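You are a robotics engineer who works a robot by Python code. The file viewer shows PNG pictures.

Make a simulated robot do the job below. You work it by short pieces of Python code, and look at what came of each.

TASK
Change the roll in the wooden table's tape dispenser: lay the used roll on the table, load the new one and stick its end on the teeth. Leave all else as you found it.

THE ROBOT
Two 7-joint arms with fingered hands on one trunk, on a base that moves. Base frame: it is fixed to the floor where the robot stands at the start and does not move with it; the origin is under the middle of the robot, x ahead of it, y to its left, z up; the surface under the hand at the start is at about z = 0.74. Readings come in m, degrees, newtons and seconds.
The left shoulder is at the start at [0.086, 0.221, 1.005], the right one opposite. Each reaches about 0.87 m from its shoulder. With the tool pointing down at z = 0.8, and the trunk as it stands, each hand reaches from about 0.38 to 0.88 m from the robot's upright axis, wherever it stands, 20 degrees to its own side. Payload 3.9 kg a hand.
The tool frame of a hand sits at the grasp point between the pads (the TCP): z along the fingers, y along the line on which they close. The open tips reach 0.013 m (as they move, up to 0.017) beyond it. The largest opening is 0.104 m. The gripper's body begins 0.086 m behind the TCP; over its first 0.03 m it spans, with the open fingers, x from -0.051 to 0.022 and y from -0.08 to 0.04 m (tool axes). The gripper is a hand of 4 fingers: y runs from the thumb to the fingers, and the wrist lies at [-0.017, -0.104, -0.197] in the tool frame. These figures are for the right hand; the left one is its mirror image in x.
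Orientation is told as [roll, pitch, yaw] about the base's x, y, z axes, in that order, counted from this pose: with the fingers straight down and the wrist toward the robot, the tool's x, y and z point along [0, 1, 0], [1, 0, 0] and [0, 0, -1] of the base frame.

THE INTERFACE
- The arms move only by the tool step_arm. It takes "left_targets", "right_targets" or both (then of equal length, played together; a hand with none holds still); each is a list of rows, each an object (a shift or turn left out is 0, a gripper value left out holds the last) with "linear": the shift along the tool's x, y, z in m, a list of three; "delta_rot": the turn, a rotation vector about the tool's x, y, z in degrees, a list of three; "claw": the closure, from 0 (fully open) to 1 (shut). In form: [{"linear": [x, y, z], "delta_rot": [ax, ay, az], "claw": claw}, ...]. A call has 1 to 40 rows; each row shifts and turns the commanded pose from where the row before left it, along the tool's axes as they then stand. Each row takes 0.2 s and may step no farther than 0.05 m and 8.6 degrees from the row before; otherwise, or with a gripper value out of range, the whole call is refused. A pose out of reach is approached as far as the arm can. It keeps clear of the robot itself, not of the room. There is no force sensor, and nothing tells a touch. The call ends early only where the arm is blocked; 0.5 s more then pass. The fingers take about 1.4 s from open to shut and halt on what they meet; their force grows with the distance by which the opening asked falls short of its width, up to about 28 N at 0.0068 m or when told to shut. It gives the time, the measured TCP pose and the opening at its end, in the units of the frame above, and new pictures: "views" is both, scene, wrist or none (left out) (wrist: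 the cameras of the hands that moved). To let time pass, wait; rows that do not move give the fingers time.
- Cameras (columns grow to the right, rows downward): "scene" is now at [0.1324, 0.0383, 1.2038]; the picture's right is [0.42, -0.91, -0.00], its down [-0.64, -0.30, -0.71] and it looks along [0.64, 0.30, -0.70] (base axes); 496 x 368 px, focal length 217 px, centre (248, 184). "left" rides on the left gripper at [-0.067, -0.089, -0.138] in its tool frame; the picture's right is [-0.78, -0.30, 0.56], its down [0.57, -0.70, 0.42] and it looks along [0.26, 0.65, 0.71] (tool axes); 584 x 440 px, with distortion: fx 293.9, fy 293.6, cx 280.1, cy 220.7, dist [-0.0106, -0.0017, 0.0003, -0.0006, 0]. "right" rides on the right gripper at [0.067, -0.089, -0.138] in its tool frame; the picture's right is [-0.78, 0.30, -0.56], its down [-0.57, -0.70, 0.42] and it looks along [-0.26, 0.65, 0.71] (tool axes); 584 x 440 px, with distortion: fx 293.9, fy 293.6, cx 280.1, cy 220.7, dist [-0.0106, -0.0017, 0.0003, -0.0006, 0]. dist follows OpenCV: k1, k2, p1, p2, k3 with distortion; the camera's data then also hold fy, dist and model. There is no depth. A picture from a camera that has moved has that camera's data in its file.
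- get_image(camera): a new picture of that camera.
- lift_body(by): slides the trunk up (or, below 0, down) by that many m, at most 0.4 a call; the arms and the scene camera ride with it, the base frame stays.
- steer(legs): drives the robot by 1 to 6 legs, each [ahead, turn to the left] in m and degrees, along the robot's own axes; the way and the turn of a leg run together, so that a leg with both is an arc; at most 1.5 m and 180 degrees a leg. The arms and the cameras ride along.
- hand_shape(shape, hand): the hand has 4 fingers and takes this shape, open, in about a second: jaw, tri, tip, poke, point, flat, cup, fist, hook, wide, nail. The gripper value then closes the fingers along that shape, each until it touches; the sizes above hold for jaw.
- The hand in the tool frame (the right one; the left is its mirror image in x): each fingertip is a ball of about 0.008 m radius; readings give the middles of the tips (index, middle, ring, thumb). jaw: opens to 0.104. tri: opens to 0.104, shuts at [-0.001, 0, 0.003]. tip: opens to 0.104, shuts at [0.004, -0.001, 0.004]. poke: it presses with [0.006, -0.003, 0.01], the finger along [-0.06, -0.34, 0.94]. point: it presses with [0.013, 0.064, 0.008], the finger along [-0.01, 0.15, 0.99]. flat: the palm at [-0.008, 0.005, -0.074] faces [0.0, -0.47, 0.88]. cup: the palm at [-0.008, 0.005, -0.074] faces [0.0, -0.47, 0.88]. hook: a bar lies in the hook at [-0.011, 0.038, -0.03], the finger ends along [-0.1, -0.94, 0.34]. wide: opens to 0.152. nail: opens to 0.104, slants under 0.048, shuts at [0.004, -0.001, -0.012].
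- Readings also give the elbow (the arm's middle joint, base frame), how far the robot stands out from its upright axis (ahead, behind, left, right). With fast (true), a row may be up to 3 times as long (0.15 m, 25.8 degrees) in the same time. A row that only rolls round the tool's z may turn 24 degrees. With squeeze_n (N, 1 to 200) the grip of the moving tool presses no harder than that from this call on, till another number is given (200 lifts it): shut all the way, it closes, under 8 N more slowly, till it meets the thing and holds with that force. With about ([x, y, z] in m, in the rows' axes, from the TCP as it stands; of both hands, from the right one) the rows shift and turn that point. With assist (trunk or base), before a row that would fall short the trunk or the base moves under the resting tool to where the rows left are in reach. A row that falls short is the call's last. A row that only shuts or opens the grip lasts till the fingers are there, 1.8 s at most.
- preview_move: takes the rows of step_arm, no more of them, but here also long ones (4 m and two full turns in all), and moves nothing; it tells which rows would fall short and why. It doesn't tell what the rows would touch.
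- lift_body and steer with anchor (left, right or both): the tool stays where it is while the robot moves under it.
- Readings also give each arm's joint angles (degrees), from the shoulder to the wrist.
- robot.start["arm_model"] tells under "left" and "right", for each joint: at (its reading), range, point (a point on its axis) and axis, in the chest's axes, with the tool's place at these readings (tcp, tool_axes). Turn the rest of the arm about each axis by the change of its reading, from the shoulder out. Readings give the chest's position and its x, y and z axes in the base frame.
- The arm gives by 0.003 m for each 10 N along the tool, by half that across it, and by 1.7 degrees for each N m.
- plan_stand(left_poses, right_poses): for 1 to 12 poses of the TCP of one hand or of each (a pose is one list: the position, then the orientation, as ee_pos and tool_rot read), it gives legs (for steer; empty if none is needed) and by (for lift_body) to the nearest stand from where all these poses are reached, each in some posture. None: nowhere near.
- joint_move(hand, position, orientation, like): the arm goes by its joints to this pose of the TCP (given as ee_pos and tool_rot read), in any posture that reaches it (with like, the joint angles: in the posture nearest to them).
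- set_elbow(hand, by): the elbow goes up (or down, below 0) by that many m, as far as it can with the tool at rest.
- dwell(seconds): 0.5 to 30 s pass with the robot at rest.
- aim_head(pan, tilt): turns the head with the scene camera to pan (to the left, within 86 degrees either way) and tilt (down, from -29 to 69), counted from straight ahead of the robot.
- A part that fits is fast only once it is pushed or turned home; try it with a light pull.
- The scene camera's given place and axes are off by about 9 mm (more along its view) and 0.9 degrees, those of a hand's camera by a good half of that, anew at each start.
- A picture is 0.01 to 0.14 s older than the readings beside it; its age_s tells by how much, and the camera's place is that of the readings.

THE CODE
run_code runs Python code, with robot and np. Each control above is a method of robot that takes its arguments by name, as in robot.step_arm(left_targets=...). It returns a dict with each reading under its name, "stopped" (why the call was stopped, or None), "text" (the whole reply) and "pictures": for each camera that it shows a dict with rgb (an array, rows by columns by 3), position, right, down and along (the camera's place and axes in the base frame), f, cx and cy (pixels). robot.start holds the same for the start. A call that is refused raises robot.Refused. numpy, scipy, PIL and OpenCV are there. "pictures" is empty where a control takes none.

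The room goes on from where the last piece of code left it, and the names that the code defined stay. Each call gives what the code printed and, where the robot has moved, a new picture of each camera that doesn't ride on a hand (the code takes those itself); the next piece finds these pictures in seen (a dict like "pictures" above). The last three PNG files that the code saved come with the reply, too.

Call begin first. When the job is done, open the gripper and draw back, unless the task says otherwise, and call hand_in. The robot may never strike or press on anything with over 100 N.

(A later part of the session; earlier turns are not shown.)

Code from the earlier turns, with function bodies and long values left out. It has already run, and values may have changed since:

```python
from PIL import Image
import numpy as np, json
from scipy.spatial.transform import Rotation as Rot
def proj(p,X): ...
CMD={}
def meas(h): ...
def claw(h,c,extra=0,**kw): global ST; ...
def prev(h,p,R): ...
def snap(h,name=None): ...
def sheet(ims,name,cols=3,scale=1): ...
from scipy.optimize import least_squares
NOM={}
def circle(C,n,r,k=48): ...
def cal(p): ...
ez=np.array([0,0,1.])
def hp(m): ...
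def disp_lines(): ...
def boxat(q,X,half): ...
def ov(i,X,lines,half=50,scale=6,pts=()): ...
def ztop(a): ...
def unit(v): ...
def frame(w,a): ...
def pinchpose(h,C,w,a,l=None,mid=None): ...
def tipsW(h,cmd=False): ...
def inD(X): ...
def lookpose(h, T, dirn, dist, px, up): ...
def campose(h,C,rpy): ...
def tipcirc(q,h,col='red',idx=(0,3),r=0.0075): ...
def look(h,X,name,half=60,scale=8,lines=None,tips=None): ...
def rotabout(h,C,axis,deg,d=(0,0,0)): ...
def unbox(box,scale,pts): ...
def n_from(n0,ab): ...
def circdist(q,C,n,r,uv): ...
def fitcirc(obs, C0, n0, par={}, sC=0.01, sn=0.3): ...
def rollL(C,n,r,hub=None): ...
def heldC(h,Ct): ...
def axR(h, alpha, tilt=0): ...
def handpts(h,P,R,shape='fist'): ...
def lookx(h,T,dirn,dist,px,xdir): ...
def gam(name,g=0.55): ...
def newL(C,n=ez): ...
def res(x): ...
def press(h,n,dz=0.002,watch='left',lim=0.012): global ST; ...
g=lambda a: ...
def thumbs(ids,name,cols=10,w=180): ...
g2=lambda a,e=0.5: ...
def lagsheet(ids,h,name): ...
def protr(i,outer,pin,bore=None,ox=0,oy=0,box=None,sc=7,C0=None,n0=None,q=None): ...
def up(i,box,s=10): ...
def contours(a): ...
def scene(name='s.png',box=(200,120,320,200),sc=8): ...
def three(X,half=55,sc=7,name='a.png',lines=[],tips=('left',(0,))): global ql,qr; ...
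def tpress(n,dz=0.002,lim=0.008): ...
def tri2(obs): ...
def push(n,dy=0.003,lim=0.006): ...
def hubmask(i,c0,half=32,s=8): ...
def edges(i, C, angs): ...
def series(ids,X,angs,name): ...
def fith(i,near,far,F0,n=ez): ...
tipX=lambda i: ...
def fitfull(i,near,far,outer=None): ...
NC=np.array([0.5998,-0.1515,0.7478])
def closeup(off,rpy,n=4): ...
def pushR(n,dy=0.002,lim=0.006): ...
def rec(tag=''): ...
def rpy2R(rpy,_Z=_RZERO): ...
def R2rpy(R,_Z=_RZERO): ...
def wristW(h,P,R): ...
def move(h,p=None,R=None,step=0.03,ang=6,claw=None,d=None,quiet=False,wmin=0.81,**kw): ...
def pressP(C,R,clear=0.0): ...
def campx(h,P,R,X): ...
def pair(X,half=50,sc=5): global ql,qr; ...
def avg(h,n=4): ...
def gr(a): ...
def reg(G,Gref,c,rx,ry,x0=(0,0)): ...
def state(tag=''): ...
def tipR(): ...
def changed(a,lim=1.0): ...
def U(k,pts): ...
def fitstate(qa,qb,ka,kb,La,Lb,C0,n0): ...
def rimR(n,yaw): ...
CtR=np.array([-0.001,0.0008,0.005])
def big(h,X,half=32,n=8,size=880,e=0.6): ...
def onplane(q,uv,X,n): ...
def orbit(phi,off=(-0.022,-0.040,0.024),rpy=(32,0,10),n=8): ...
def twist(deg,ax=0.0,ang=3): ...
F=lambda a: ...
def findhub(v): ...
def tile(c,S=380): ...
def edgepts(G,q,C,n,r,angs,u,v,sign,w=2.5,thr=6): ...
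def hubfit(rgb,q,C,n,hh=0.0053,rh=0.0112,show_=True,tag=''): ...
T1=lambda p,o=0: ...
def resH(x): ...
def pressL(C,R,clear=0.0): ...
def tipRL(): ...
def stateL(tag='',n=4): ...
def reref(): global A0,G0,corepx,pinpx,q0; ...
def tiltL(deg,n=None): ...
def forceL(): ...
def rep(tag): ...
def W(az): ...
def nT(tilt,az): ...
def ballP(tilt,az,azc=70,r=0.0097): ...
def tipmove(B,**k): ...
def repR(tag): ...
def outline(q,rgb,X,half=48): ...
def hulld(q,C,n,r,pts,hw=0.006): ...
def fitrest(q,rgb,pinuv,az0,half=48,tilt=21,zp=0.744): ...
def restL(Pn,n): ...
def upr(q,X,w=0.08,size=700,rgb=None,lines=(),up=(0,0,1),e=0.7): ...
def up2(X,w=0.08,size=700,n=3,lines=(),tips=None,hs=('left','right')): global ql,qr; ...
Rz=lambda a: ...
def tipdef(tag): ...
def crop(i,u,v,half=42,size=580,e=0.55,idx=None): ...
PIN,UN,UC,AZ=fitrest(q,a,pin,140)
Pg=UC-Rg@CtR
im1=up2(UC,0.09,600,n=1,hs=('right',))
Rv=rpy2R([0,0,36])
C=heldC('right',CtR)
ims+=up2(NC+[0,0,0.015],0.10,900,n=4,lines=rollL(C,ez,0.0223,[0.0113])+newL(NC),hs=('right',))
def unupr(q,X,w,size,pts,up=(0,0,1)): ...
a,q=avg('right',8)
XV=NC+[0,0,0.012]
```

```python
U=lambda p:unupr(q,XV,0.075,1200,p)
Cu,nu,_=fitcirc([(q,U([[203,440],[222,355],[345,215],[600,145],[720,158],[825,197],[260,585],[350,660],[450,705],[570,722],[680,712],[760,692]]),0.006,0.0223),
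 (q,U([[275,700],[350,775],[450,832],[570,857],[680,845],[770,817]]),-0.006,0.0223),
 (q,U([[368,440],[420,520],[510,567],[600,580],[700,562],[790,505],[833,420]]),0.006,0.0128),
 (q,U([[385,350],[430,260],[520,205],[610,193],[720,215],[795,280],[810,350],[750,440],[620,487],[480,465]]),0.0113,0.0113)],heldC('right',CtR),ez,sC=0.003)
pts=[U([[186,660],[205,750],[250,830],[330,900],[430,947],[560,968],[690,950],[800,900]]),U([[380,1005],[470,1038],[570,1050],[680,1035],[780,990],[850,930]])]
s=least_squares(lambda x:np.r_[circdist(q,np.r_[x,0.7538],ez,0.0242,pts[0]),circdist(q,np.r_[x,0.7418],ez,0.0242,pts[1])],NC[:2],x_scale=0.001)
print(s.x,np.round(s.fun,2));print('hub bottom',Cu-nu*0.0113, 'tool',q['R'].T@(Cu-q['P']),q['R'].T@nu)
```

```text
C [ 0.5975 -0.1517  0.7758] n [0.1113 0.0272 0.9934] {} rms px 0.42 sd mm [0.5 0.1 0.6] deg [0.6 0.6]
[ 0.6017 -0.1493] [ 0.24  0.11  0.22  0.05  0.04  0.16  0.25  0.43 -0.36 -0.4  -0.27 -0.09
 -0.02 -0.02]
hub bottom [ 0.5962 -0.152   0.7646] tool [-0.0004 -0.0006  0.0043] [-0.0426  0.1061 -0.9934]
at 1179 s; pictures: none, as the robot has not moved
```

```python
NC=np.array([0.6017,-0.1493,0.7478])
Ct=q['R'].T@(Cu-q['P']);nt=q['R'].T@nu
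def align(R,nt,n):
    v=R@nt;ax=np.cross(v,n);return Rot.from_rotvec(unit(ax)*np.arctan2(np.linalg.norm(ax),v@n)).as_matrix()@R
Rv=align(CMD['right'][1],nt,ez);off=np.array([-0.0006,0.0002,0.0005])
move('right',NC+[0,0,0.026]-Rv@Ct-off,Rv,step=0.005,ang=3)
ims=up2(XV,0.08,600,n=2,lines=newL(NC),hs=('right',))
move('right',d=[0,0,-0.008],step=0.003)
ims+=up2(XV,0.08,600,n=2,lines=newL(NC),hs=('right',))
move('right',d=[0,0,-0.005],step=0.002)
ims+=up2(XV,0.08,600,n=2,lines=newL(NC)+rollL(NC+[0,0,0.012],ez,0.0223,[0.0113]),hs=('right',))
sheet(ims,'a.png',3)
```

```text
right pos [ 0.6015 -0.1497  0.7788] rpy [-2.7 -6.  36.3] gap 0.0375 err mm [-0.6 -0.8  1.2] deg 0.3 q [30.2, 76.4, -70.6, 128.2, 14.2, -34.1, 55.0] elbow [0.3038, -0.4899, 1.0825] chest z 1.1493 
right pos [ 0.601  -0.1478  0.7714] rpy [-2.6 -6.  36.3] gap 0.0366 err mm [-1.1  1.1  1.8] deg 0.23 q [29.5, 75.4, -70.6, 127.0, 13.3, -33.6, 55.1] elbow [0.3065, -0.4889, 1.078] chest z 1.1493 
right pos [ 0.6008 -0.1487  0.7688] rpy [-2.7 -6.1 36.3] gap 0.0366 err mm [-1.3  0.2  4.2] deg 0.28 q [29.0, 74.8, -70.6, 126.4, 12.5, -33.4, 55.1] elbow [0.3039, -0.487, 1.0739] chest z 1.1479
at 1182 s; pictures: scene, a.png
```

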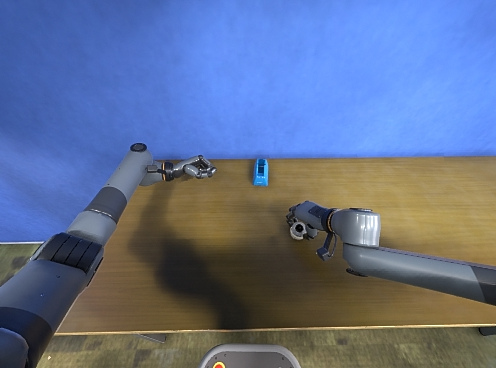

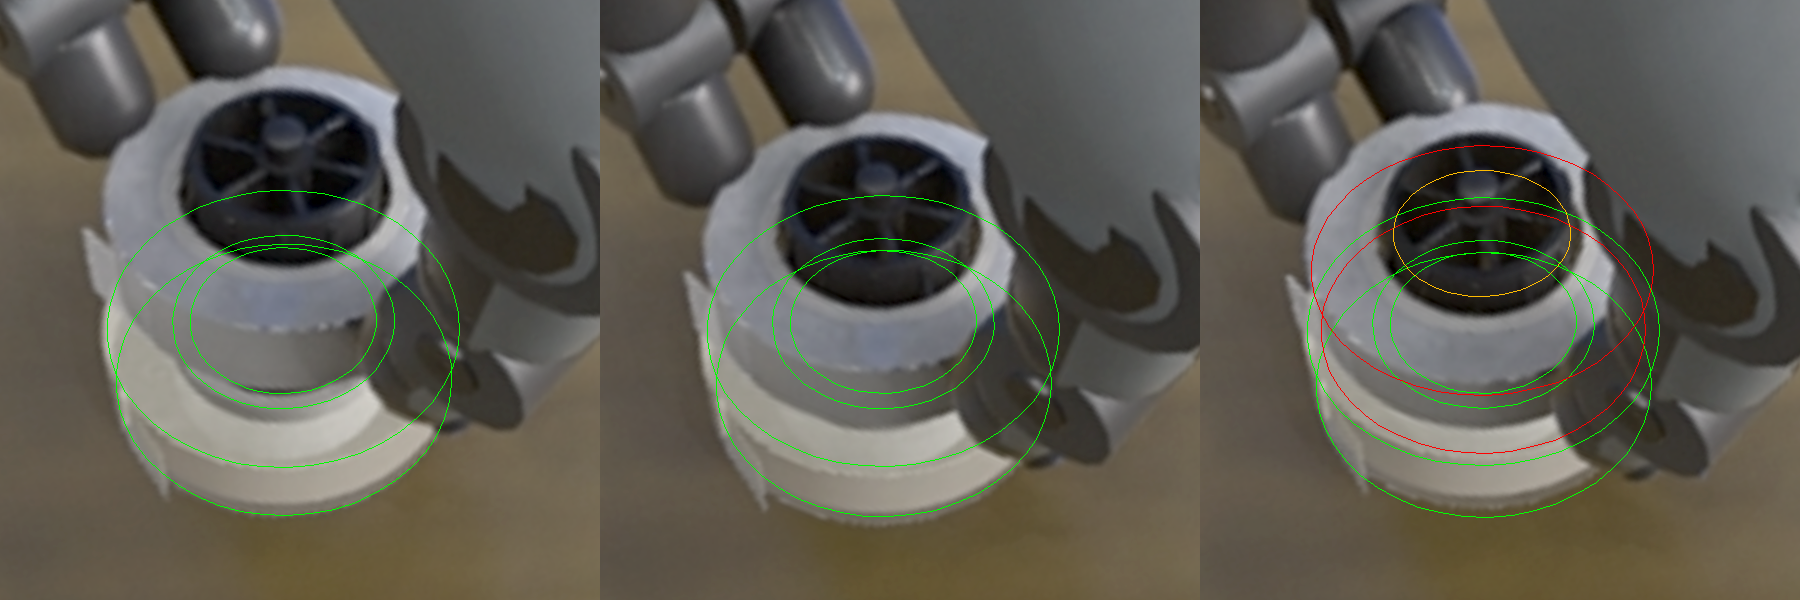

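```python
move('right',d=[0,0,0.002],quiet=True)
claw('right',0.45,2)
ims=up2(XV,0.08,700,n=2,hs=('right',))
move('right',d=[0,0,0.04],step=0.008,quiet=True)
ST=robot.hand_shape(shape='fist',hand='right')
ims+=up2(XV,0.08,700,n=3,lines=newL(NC)+rollL(NC+[0,0,0.012],ez,0.0223,[0.0113]),hs=('right',))
sheet(ims,'a.png',2)
# candidate low side views for the right camera
def sideview(h,T,az,el,dist,px,xdir):
    P,R=lookx(h,T,-(W(az)*np.cos(np.radians(el))+ez*np.sin(np.radians(el))),dist,px,xdir)
    cor=np.array([[x*(1 if h=='right' else -1),y,z] for x in(-0.051,0.029) for y in(-0.052,0.042) for z in(-0.129,-0.01)])
    Wc=P+cor@R.T
    print(az,el,px,'P',P,'rpy',np.round(R2rpy(R)),'wrist',wristW(h,P,R),'fist low',round(Wc[:,2].min(),3),'cam z',round((P+R@NOM[h][0])[2],3),'fist-T',round(np.linalg.norm(Wc-T,axis=1).min(),3));return P,R
for px in[(150,330),(120,220),(200,380)]:
  for xd in([0,0,-1],[0,0,-1]+W(120)*0.8,[0,0,-1]+W(120)*2):
    sideview('right',XV,210,18,0.16,px,xd)
```

```text
right gap 0.0576 tips [[0.0097, 0.0361, 0.0039], [-0.0117, 0.0359, 0.0032], [-0.03, -0.006, -0.0537], [-0.0004, -0.0378, 0.0028]] None
210 18 (150, 330) P [ 0.5805 -0.1099  0.8064] rpy [-66.   5. 108.] wrist [ 0.4461 -0.2538  0.9119] fist low 0.78 cam z 0.81 fist-T 0.04
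210 18 (150, 330) P [ 0.6056 -0.1417  0.8242] rpy [-53. -31.  92.] wrist [ 0.4654 -0.3047  0.8851] fist low 0.783 cam z 0.804 fist-T 0.04
210 18 (150, 330) P [ 0.6182 -0.1658  0.8209] rpy [-35. -49.  73.] wrist [ 0.4661 -0.326   0.8542] fist low 0.776 cam z 0.803 fist-T 0.04
210 18 (120, 220) P [ 0.5987 -0.1373  0.8451] rpy [-81.   4.  95.] wrist [ 0.4156 -0.2527  0.9005] fist low 0.815 cam z 0.807 fist-T 0.075
210 18 (120, 220) P [ 0.6239 -0.1879  0.8345] rpy [-60. -28.  77.] wrist [ 0.4347 -0.294   0.8879] fist low 0.793 cam z 0.804 fist-T 0.075
210 18 (120, 220) P [ 0.6303 -0.2141  0.8111] rpy [-37. -42.  56.] wrist [ 0.4385 -0.3142  0.867 ] fist low 0.769 cam z 0.804 fist-T 0.075
210 18 (200, 380) P [ 0.5714 -0.106   0.7771] rpy [-54.   6. 112.] wrist [ 0.4668 -0.2465  0.9158] fist low 0.755 cam z 0.812 fist-T 0.035
210 18 (200, 380) P [ 0.5911 -0.121   0.8064] rpy [-44. -31.  97.] wrist [ 0.4876 -0.3031  0.8842] fist low 0.768 cam z 0.806 fist-T 0.035
210 18 (200, 380) P [ 0.6045 -0.1388  0.8145] rpy [-28. -51.  78.] wrist [ 0.4878 -0.3262  0.849 ] fist low 0.771 cam z 0.803 fist-T 0.035
at 1187 s; pictures: scene, a.png
```

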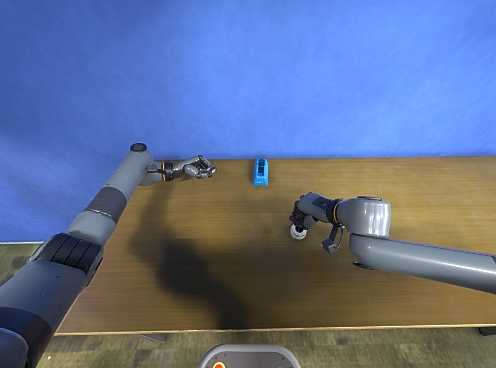

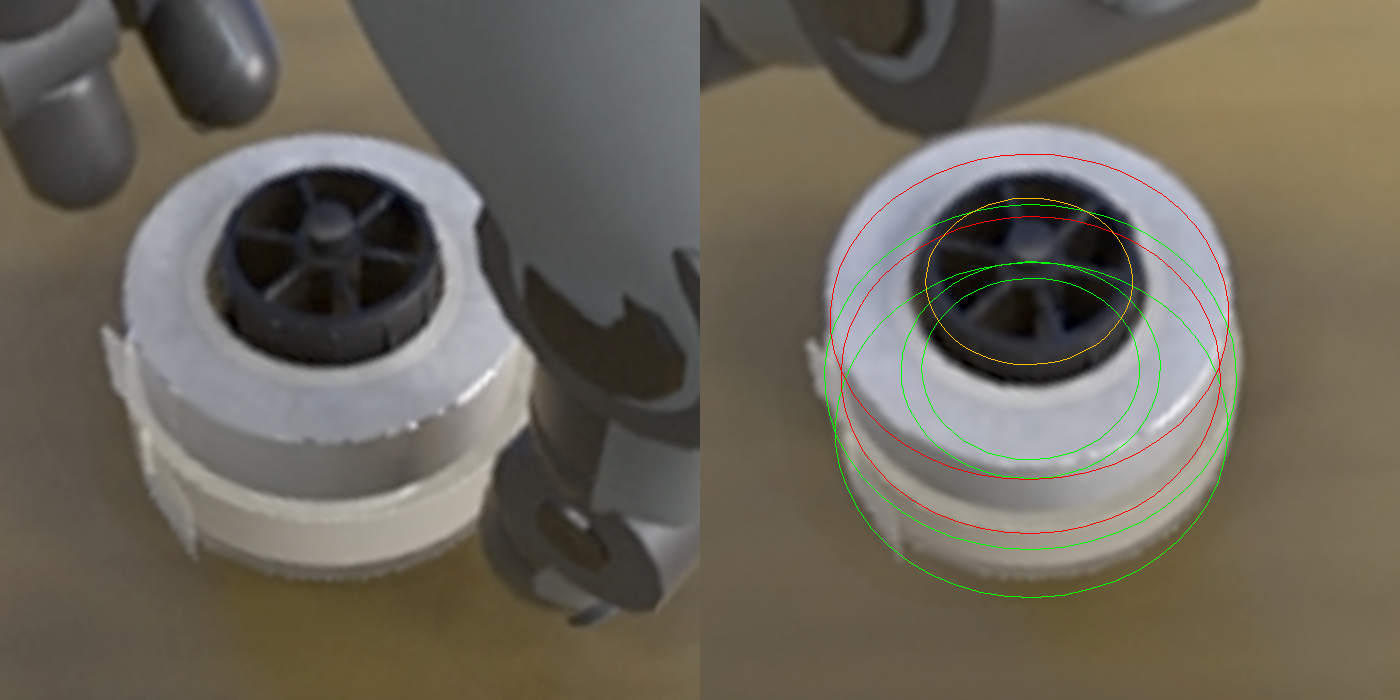

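```python
XV=np.array([0.6038,-0.1485,0.762])
P,R=sideview('right',XV,212,20,0.16,(140,230),[0,0,-1]+W(120)*1.6)
move('right',d=[0,-0.04,0.03],quiet=True)
prev('right',P+[0,0,0.02],R)
```

```text
212 20 (140, 230) P [ 0.6361 -0.1972  0.8119] rpy [-38. -37.  64.] wrist [ 0.458  -0.3122  0.8824] fist low 0.773 cam z 0.813 fist-T 0.069
every row is in reach
right fingertips at the last pose, as now bent (base frame): [[0.587, -0.204, 0.86], [0.596, -0.219, 0.869], [0.601, -0.234, 0.879], [0.615, -0.175, 0.843]]
at 1188 s; pictures: scene
```

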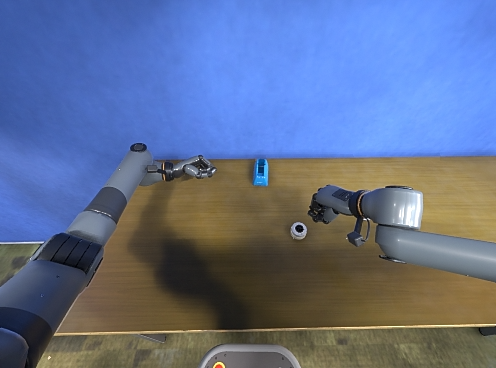

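```python
P,R=sideview('right',XV,212,20,0.175,(85,200),[0,0,-1]+W(120)*2.2)
print([np.round(np.linalg.norm((P+R@np.array(t)-XV)[:2]),3) for t in ST['right_fingertips']])
move('right',P+[0,0,0.025],R,step=0.02,ang=5,quiet=True)
move('right',P,step=0.01)
sheet(up2(XV,0.07,900,n=6,hs=('right',))+up2(XV,0.07,900,n=1,hs=('right',),lines=newL(XV*[1,1,0]+[0,0,0.7478])+rollL(XV*[1,1,0]+[0,0,0.7598],ez,0.0223,[0.0113])),'a.png',2)
```

```text
212 20 (85, 200) P [ 0.6272 -0.2335  0.8241] rpy [-36. -43.  52.] wrist [ 0.4288 -0.3211  0.8778] fist low 0.782 cam z 0.817 fist-T 0.095
[np.float64(0.088), np.float64(0.104), np.float64(0.121), np.float64(0.06)]
right pos [ 0.6279 -0.2348  0.8237] rpy [-36.2 -42.6  52. ] gap 0.0003 err mm [ 0.7 -1.3 -0.4] deg 0.18 q [-26.8, 20.7, -4.2, 110.0, -61.1, 21.3, 51.6] elbow [0.0856, -0.317, 0.8925] chest z 1.1467
at 1192 s; pictures: scene, a.png
```

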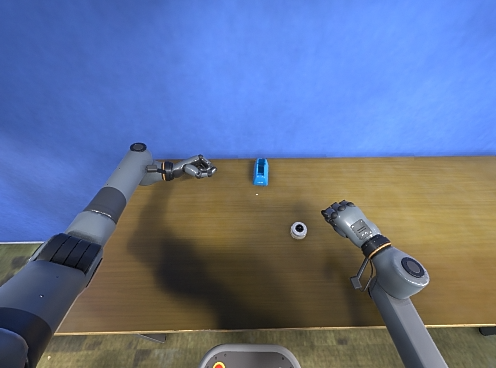

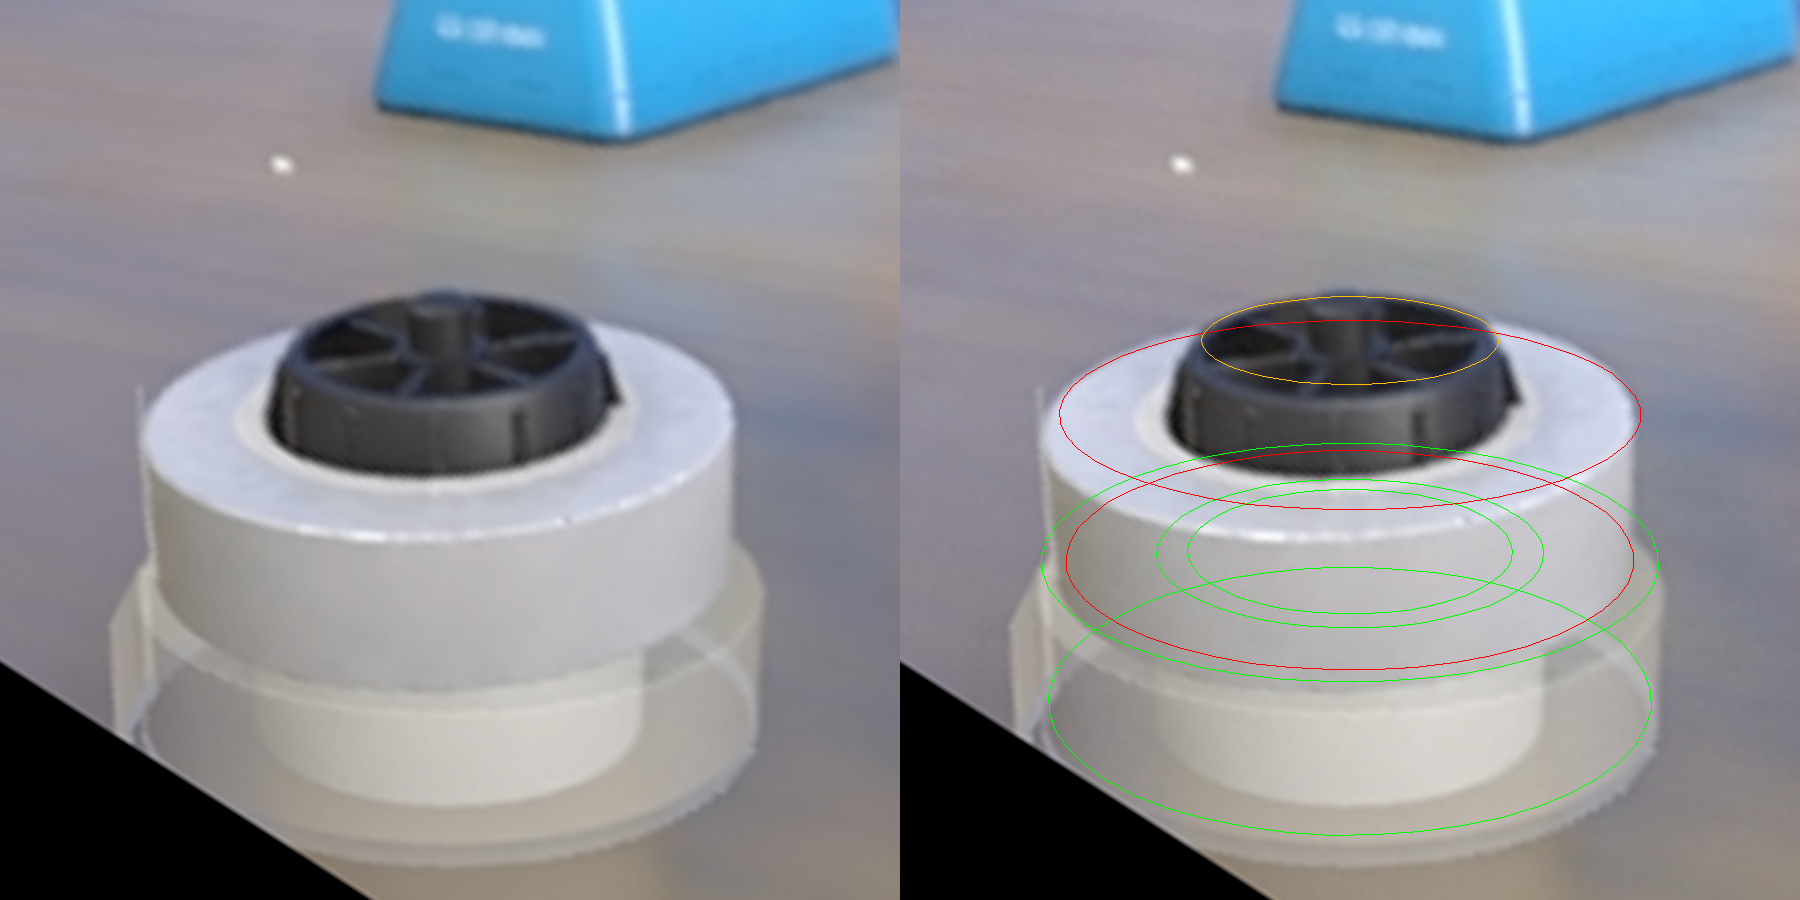

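```python
RL=rpy2R([0,5,-60]);TIPL=np.array([-0.013,0.062,0.0])
HT=np.array([0.6025,-0.1485,0.7711])
move('left',d=[-0.03,0.03,0.07],quiet=True)
ST=robot.hand_shape(shape='point',hand='left');claw('left',0.0,1,squeeze_n=200)
B=HT+W(120)*0.0125+[0,0,0.0095]
Pp=B-RL@TIPL;print(Pp)
move('left',[0.62,0.02,0.88],RL,step=0.03,ang=6)
```

```text
left gap 0.0959 tips [[-0.0129, 0.0628, 0.0], [0.0104, -0.0071, -0.0564], [0.0301, -0.0094, -0.0607], [-0.0191, 0.031, -0.0259]] None
[ 0.5766 -0.0777  0.786 ]
left pos [0.6218 0.0185 0.8773] rpy [  0.1   5.4 -59.9] gap 0.0959 err mm [ 1.8 -1.5 -2.7] deg 0.42 q [42.4, 46.4, -49.4, 122.1, 57.8, -71.8, 12.3] elbow [0.408, 0.3898, 1.0165] chest z 1.1467
at 1198 s; pictures: scene
```

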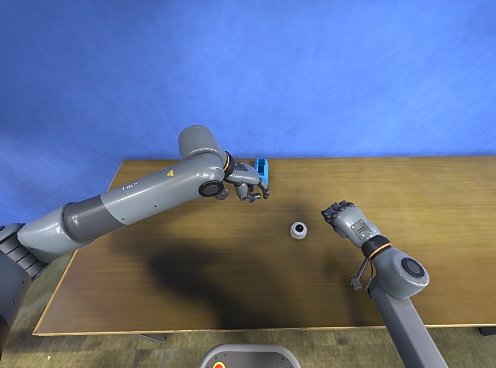

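```python
prev('left',Pp,RL)
move('left',Pp+[0,0,0.05],quiet=True)
move('left',Pp+[-0.0013,0.0013,0.0027+0.010],step=0.012)
sheet(up2(HT,0.07,900,n=4,lines=[(circle(HT,ez,0.0113),'orange')],tips=('left',(0,))),'a.png',2)
```

```text
every row is in reach
left fingertips at the last pose, as now bent (base frame): [[0.598, -0.139, 0.777], [0.587, -0.071, 0.84], [0.602, -0.06, 0.845], [0.578, -0.115, 0.806]]
left pos [ 0.5744 -0.0769  0.7968] rpy [  0.    5.4 -59.9] gap 0.0959 err mm [-0.9 -0.5 -1.9] deg 0.41 q [40.8, 31.5, -64.5, 114.9, 38.8, -67.8, 22.4] elbow [0.4134, 0.326, 0.9668] chest z 1.1467
at 1200 s; pictures: scene, a.png
```

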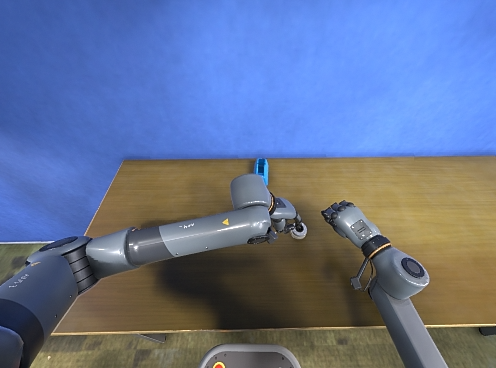

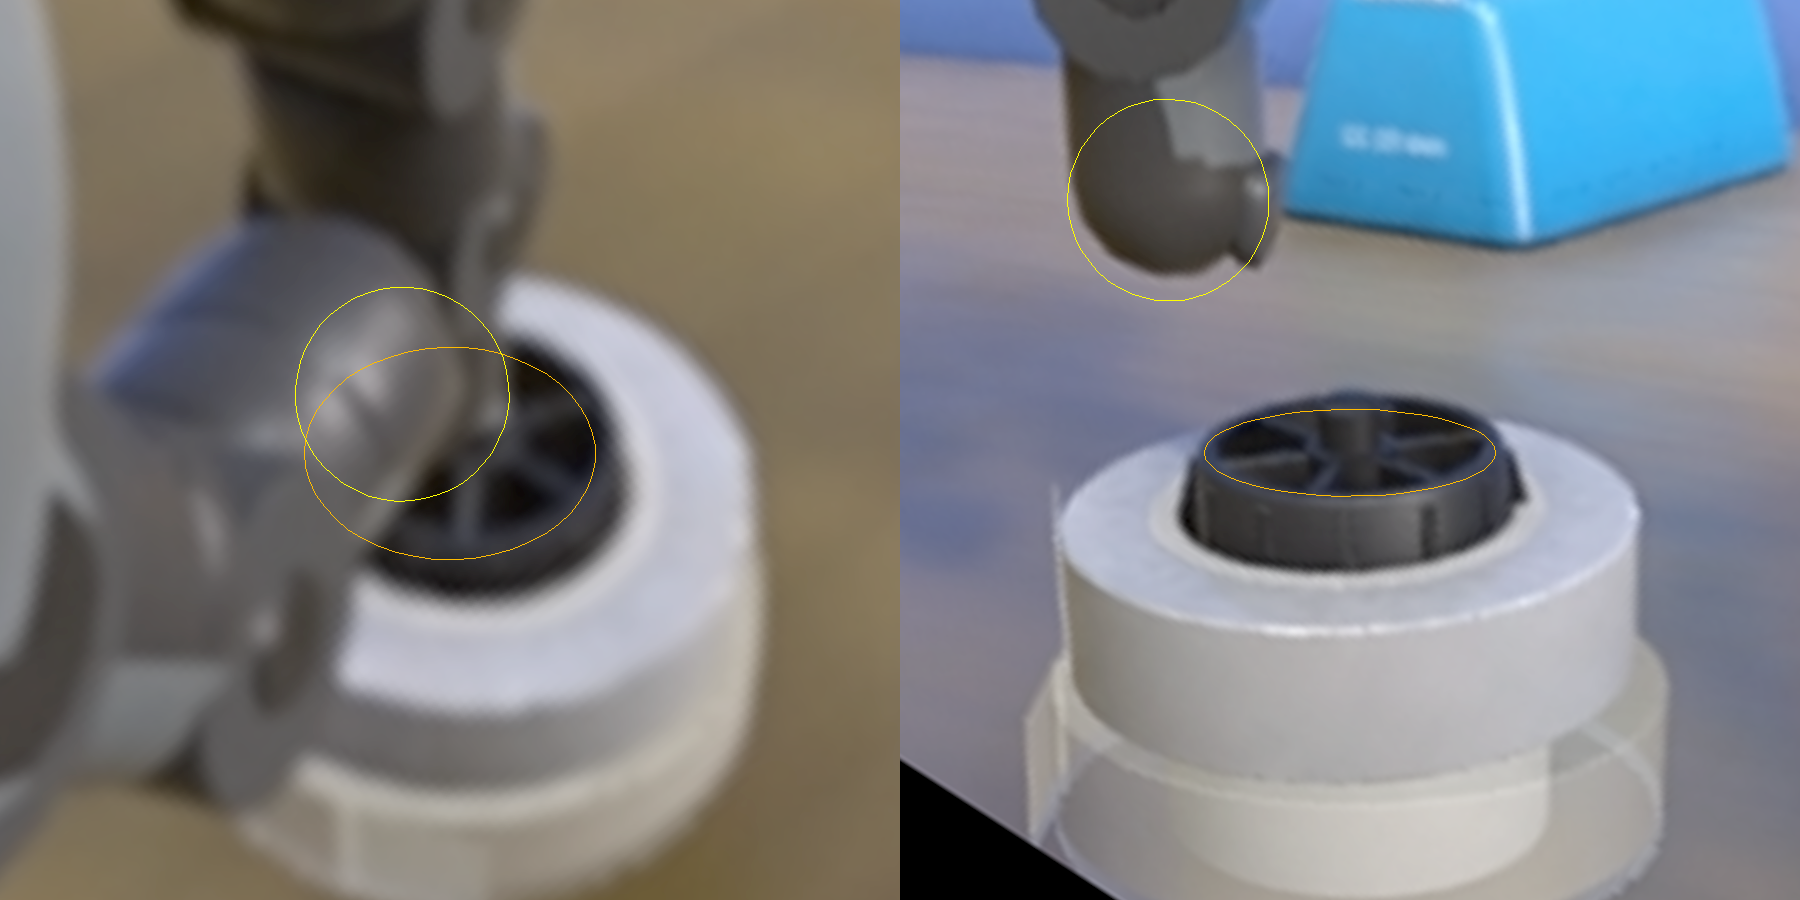

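```python
def dL(tag=''):
    P,R=meas('left');Pc,Rc=CMD['left'];t=np.array(ST['left_fingertips'][0])
    l=cal(snap('left'));P=l['P'];R=l['R']
    d=(P+R@t)-(Pc+Rc@TIPL+EL);rv=np.degrees(Rot.from_matrix(Rc.T@R).as_rotvec())
    print(tag,'cmd z %.4f'%Pc[2],'defl mm (dorsal,side,z)',np.round(np.array([d@W(-60),d@W(30),d[2]])*1000,1),'Fz~%.0f'%(d[2]/0.00042),'finger',np.round((t-TIPL)*1000,1),'rot',np.round(rv,1));return d
EL=np.array([0.0013,-0.0013,-0.0027]);dL()
XS=HT-[0,0,0.002]
def side(n=3,w=0.056,size=600):
    a,q=avg('right',n);return upr(QS,XS,w,size,a,e=0.65)
QS=cal(snap('right'))
move('left',d=W(120)*0.0018+W(210)*0.0012+[0,0,-0.012],step=0.006,quiet=True);dL();ims=[side()]
for dz in[0.002,0.002,0.002,0.002,0.002]:
    move('left',d=[0,0,-dz],quiet=True);dL();ims.append(side())
sheet(ims,'a.png',3)
```

```text
cmd z 0.7987 defl mm (dorsal,side,z) [-0.4 -1.2  1.4] Fz~3 finger [0.1 0.8 0. ] rot [ 0.3 -0.  -0.1]
 cmd z 0.7867 defl mm (dorsal,side,z) [ 0.3 -0.1  1.1] Fz~3 finger [0.1 0.8 0. ] rot [ 0.3 -0.  -0.1]
 cmd z 0.7847 defl mm (dorsal,side,z) [ 0.3 -0.6  0.9] Fz~2 finger [0.1 0.8 0. ] rot [ 0.2 -0.  -0.1]
 cmd z 0.7827 defl mm (dorsal,side,z) [0.7 0.  2.1] Fz~5 finger [0.1 0.8 0. ] rot [ 0.1 -0.1 -0.1]
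 cmd z 0.7807 defl mm (dorsal,side,z) [0.4 0.1 2.6] Fz~6 finger [0.1 0.8 0. ] rot [ 0.  -0.1 -0.1]
 cmd z 0.7787 defl mm (dorsal,side,z) [3.3 0.3 4.8] Fz~12 finger [ 0.6  2.  -0.8] rot [-0.1 -0.3  0. ]
 cmd z 0.7767 defl mm (dorsal,side,z) [ 4.  -1.3  6.9] Fz~16 finger [-0.1  3.  -0.4] rot [-0.6 -0.3 -0. ]
at 1204 s; pictures: scene, a.png
```

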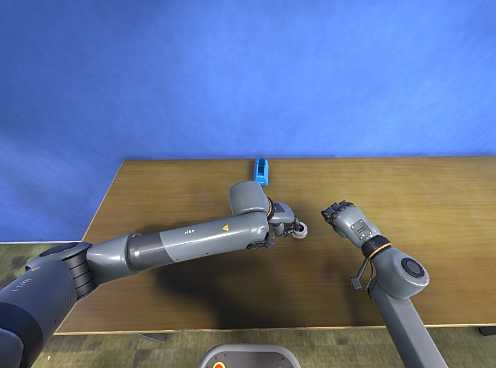

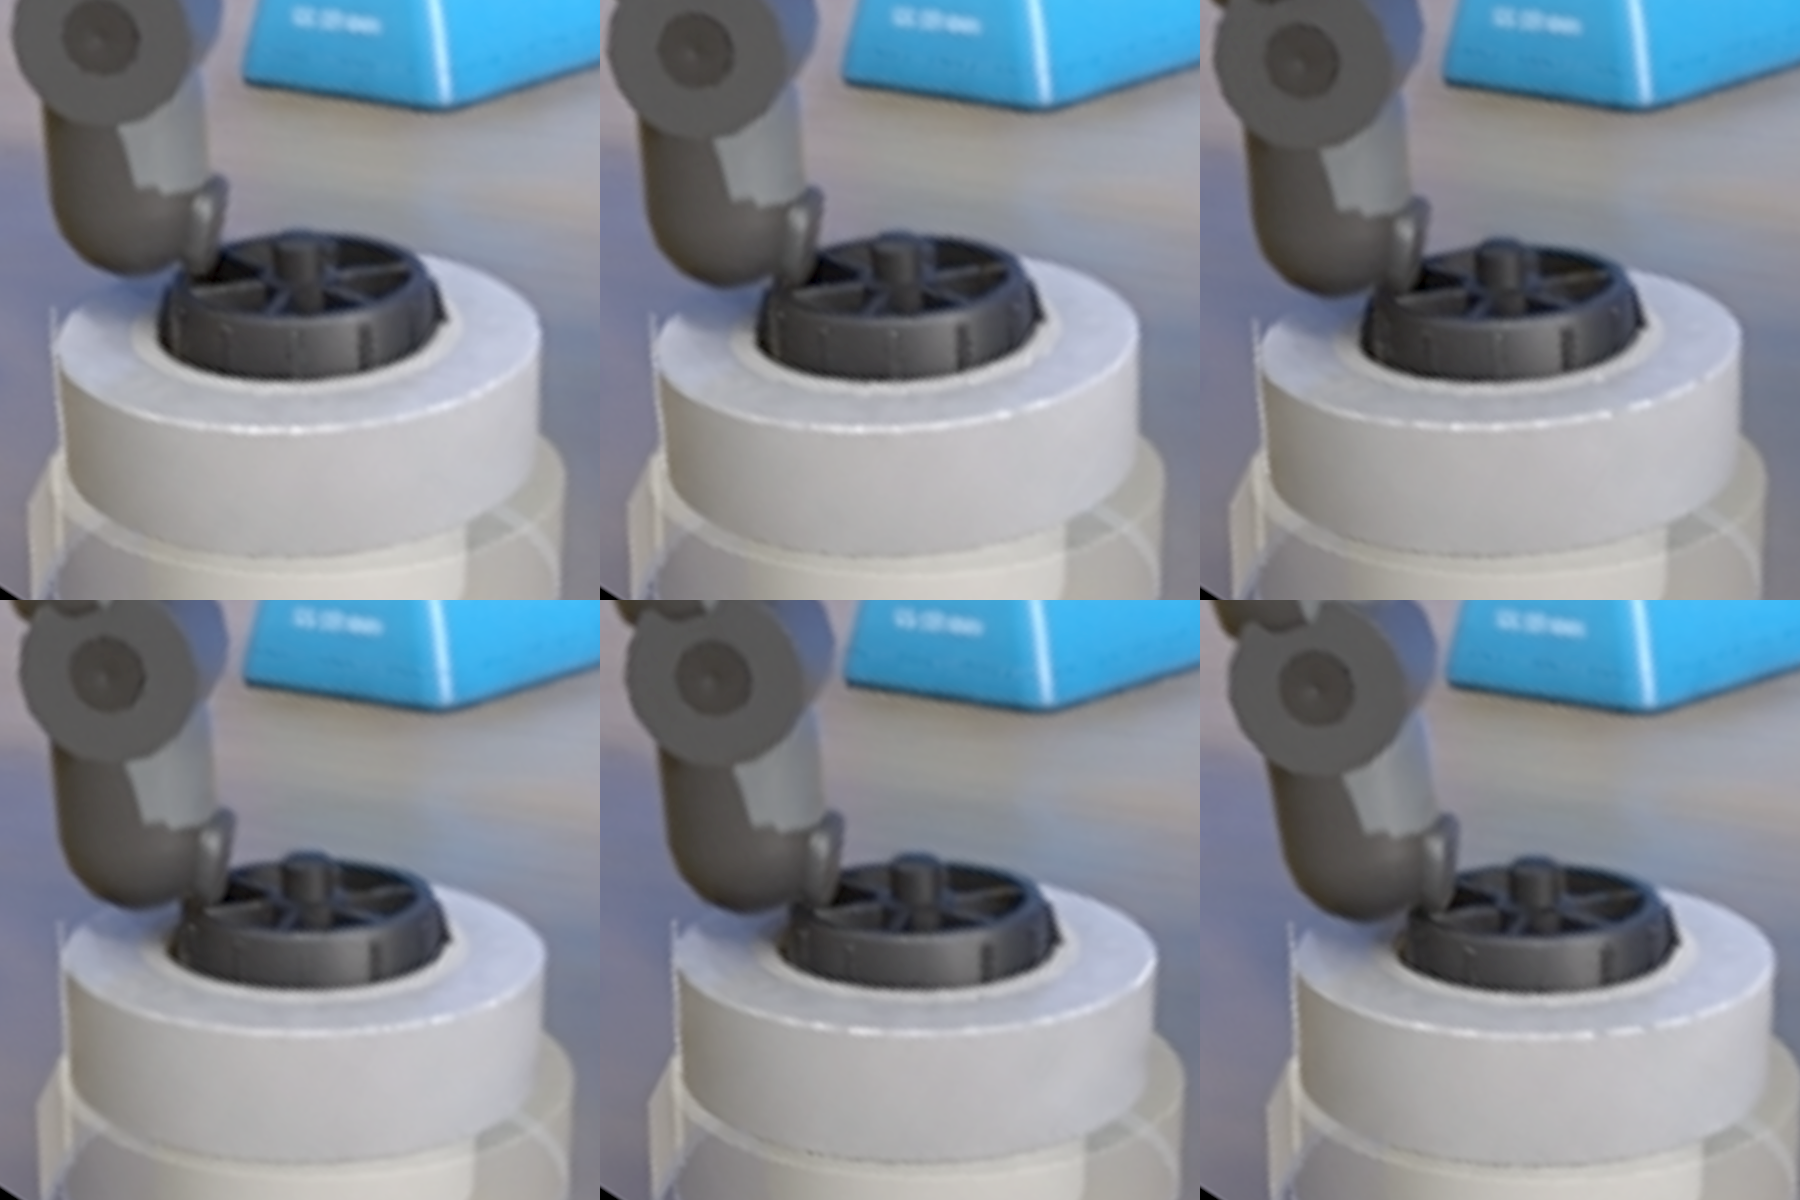

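```python
XS=HT-[0,0,0.0]+W(-60)*0.002;ims=[]
for dz in[0.002,0.002,0.002]:
    move('left',d=W(120)*0.0008+[0,0,-dz],quiet=True);dL();ims.append(side(4,0.066,880))
sheet(ims,'a.png',2)
```

```text
cmd z 0.7747 defl mm (dorsal,side,z) [ 4.3 -0.3  9.2] Fz~22 finger [-0.1  3.  -0.4] rot [-1.  -0.4  0.1]
 cmd z 0.7727 defl mm (dorsal,side,z) [ 3.8 -0.5 11.3] Fz~27 finger [ 0.7  2.7 -1.3] rot [-1.2 -0.4  0.1]
 cmd z 0.7707 defl mm (dorsal,side,z) [ 5.6 -0.7 11.3] Fz~27 finger [ 0.5  3.7 -1.9] rot [-1.4 -0.3  0.2]
at 1206 s; pictures: scene, a.png
```

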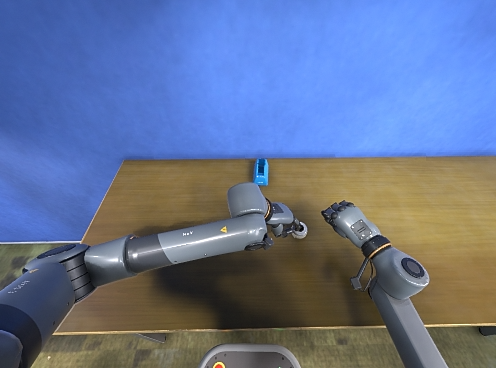

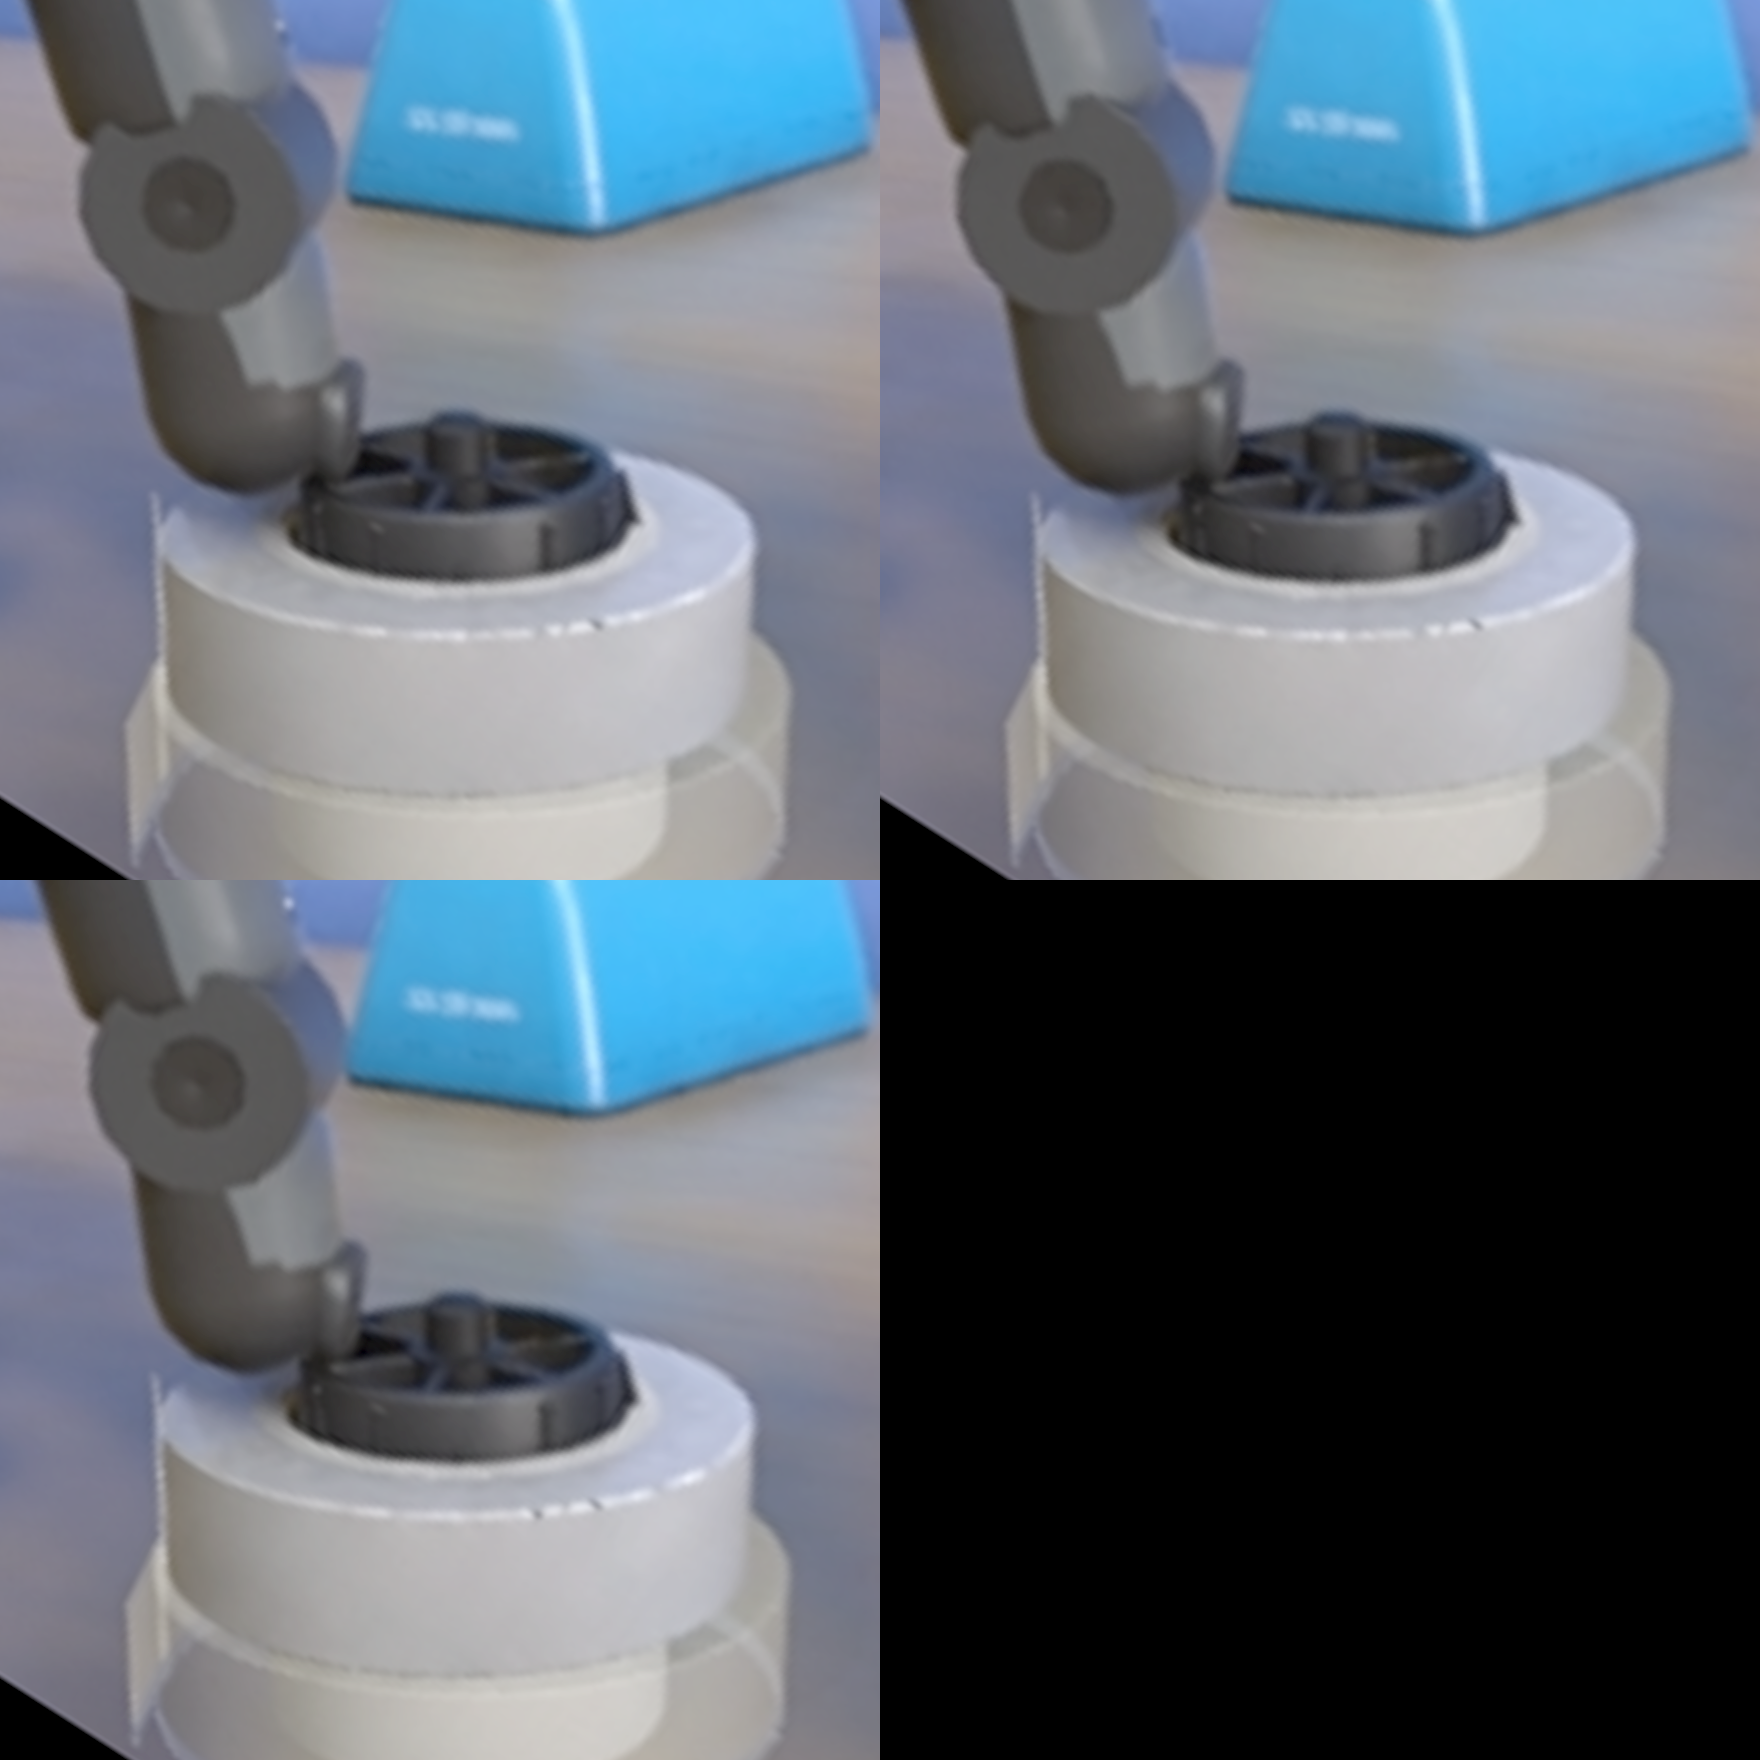

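```python
def wide(): 
    a,q=avg('right',1);return upr(QS,XS+[0,0,0.04]+W(120)*0.015,0.14,600,a,e=0.65)
ims=[];im2=[]
for dz in[0.0025,0.0025,0.0025]:
    move('left',d=W(120)*0.0007+[0,0,-dz],quiet=True);d=dL();ims.append(side(3,0.056,600));im2.append(wide())
    if ST['left_fingertips'][0][2]<-0.006: break
sheet(ims+im2,'a.png',len(ims))
```

```text
cmd z 0.7682 defl mm (dorsal,side,z) [ 6.9 -1.5 14.4] Fz~34 finger [-0.5  3.7 -1.8] rot [-2.  -0.3  0. ]
 cmd z 0.7657 defl mm (dorsal,side,z) [ 5.5 -0.3 16.2] Fz~38 finger [ 0.1  2.5 -0.9] rot [-2.6 -0.5  0. ]
 cmd z 0.7632 defl mm (dorsal,side,z) [ 5.5 -1.  19.5] Fz~46 finger [ 0.1  2.5 -0.9] rot [-3.1 -0.5 -0. ]
at 1208 s; pictures: scene, a.png
```

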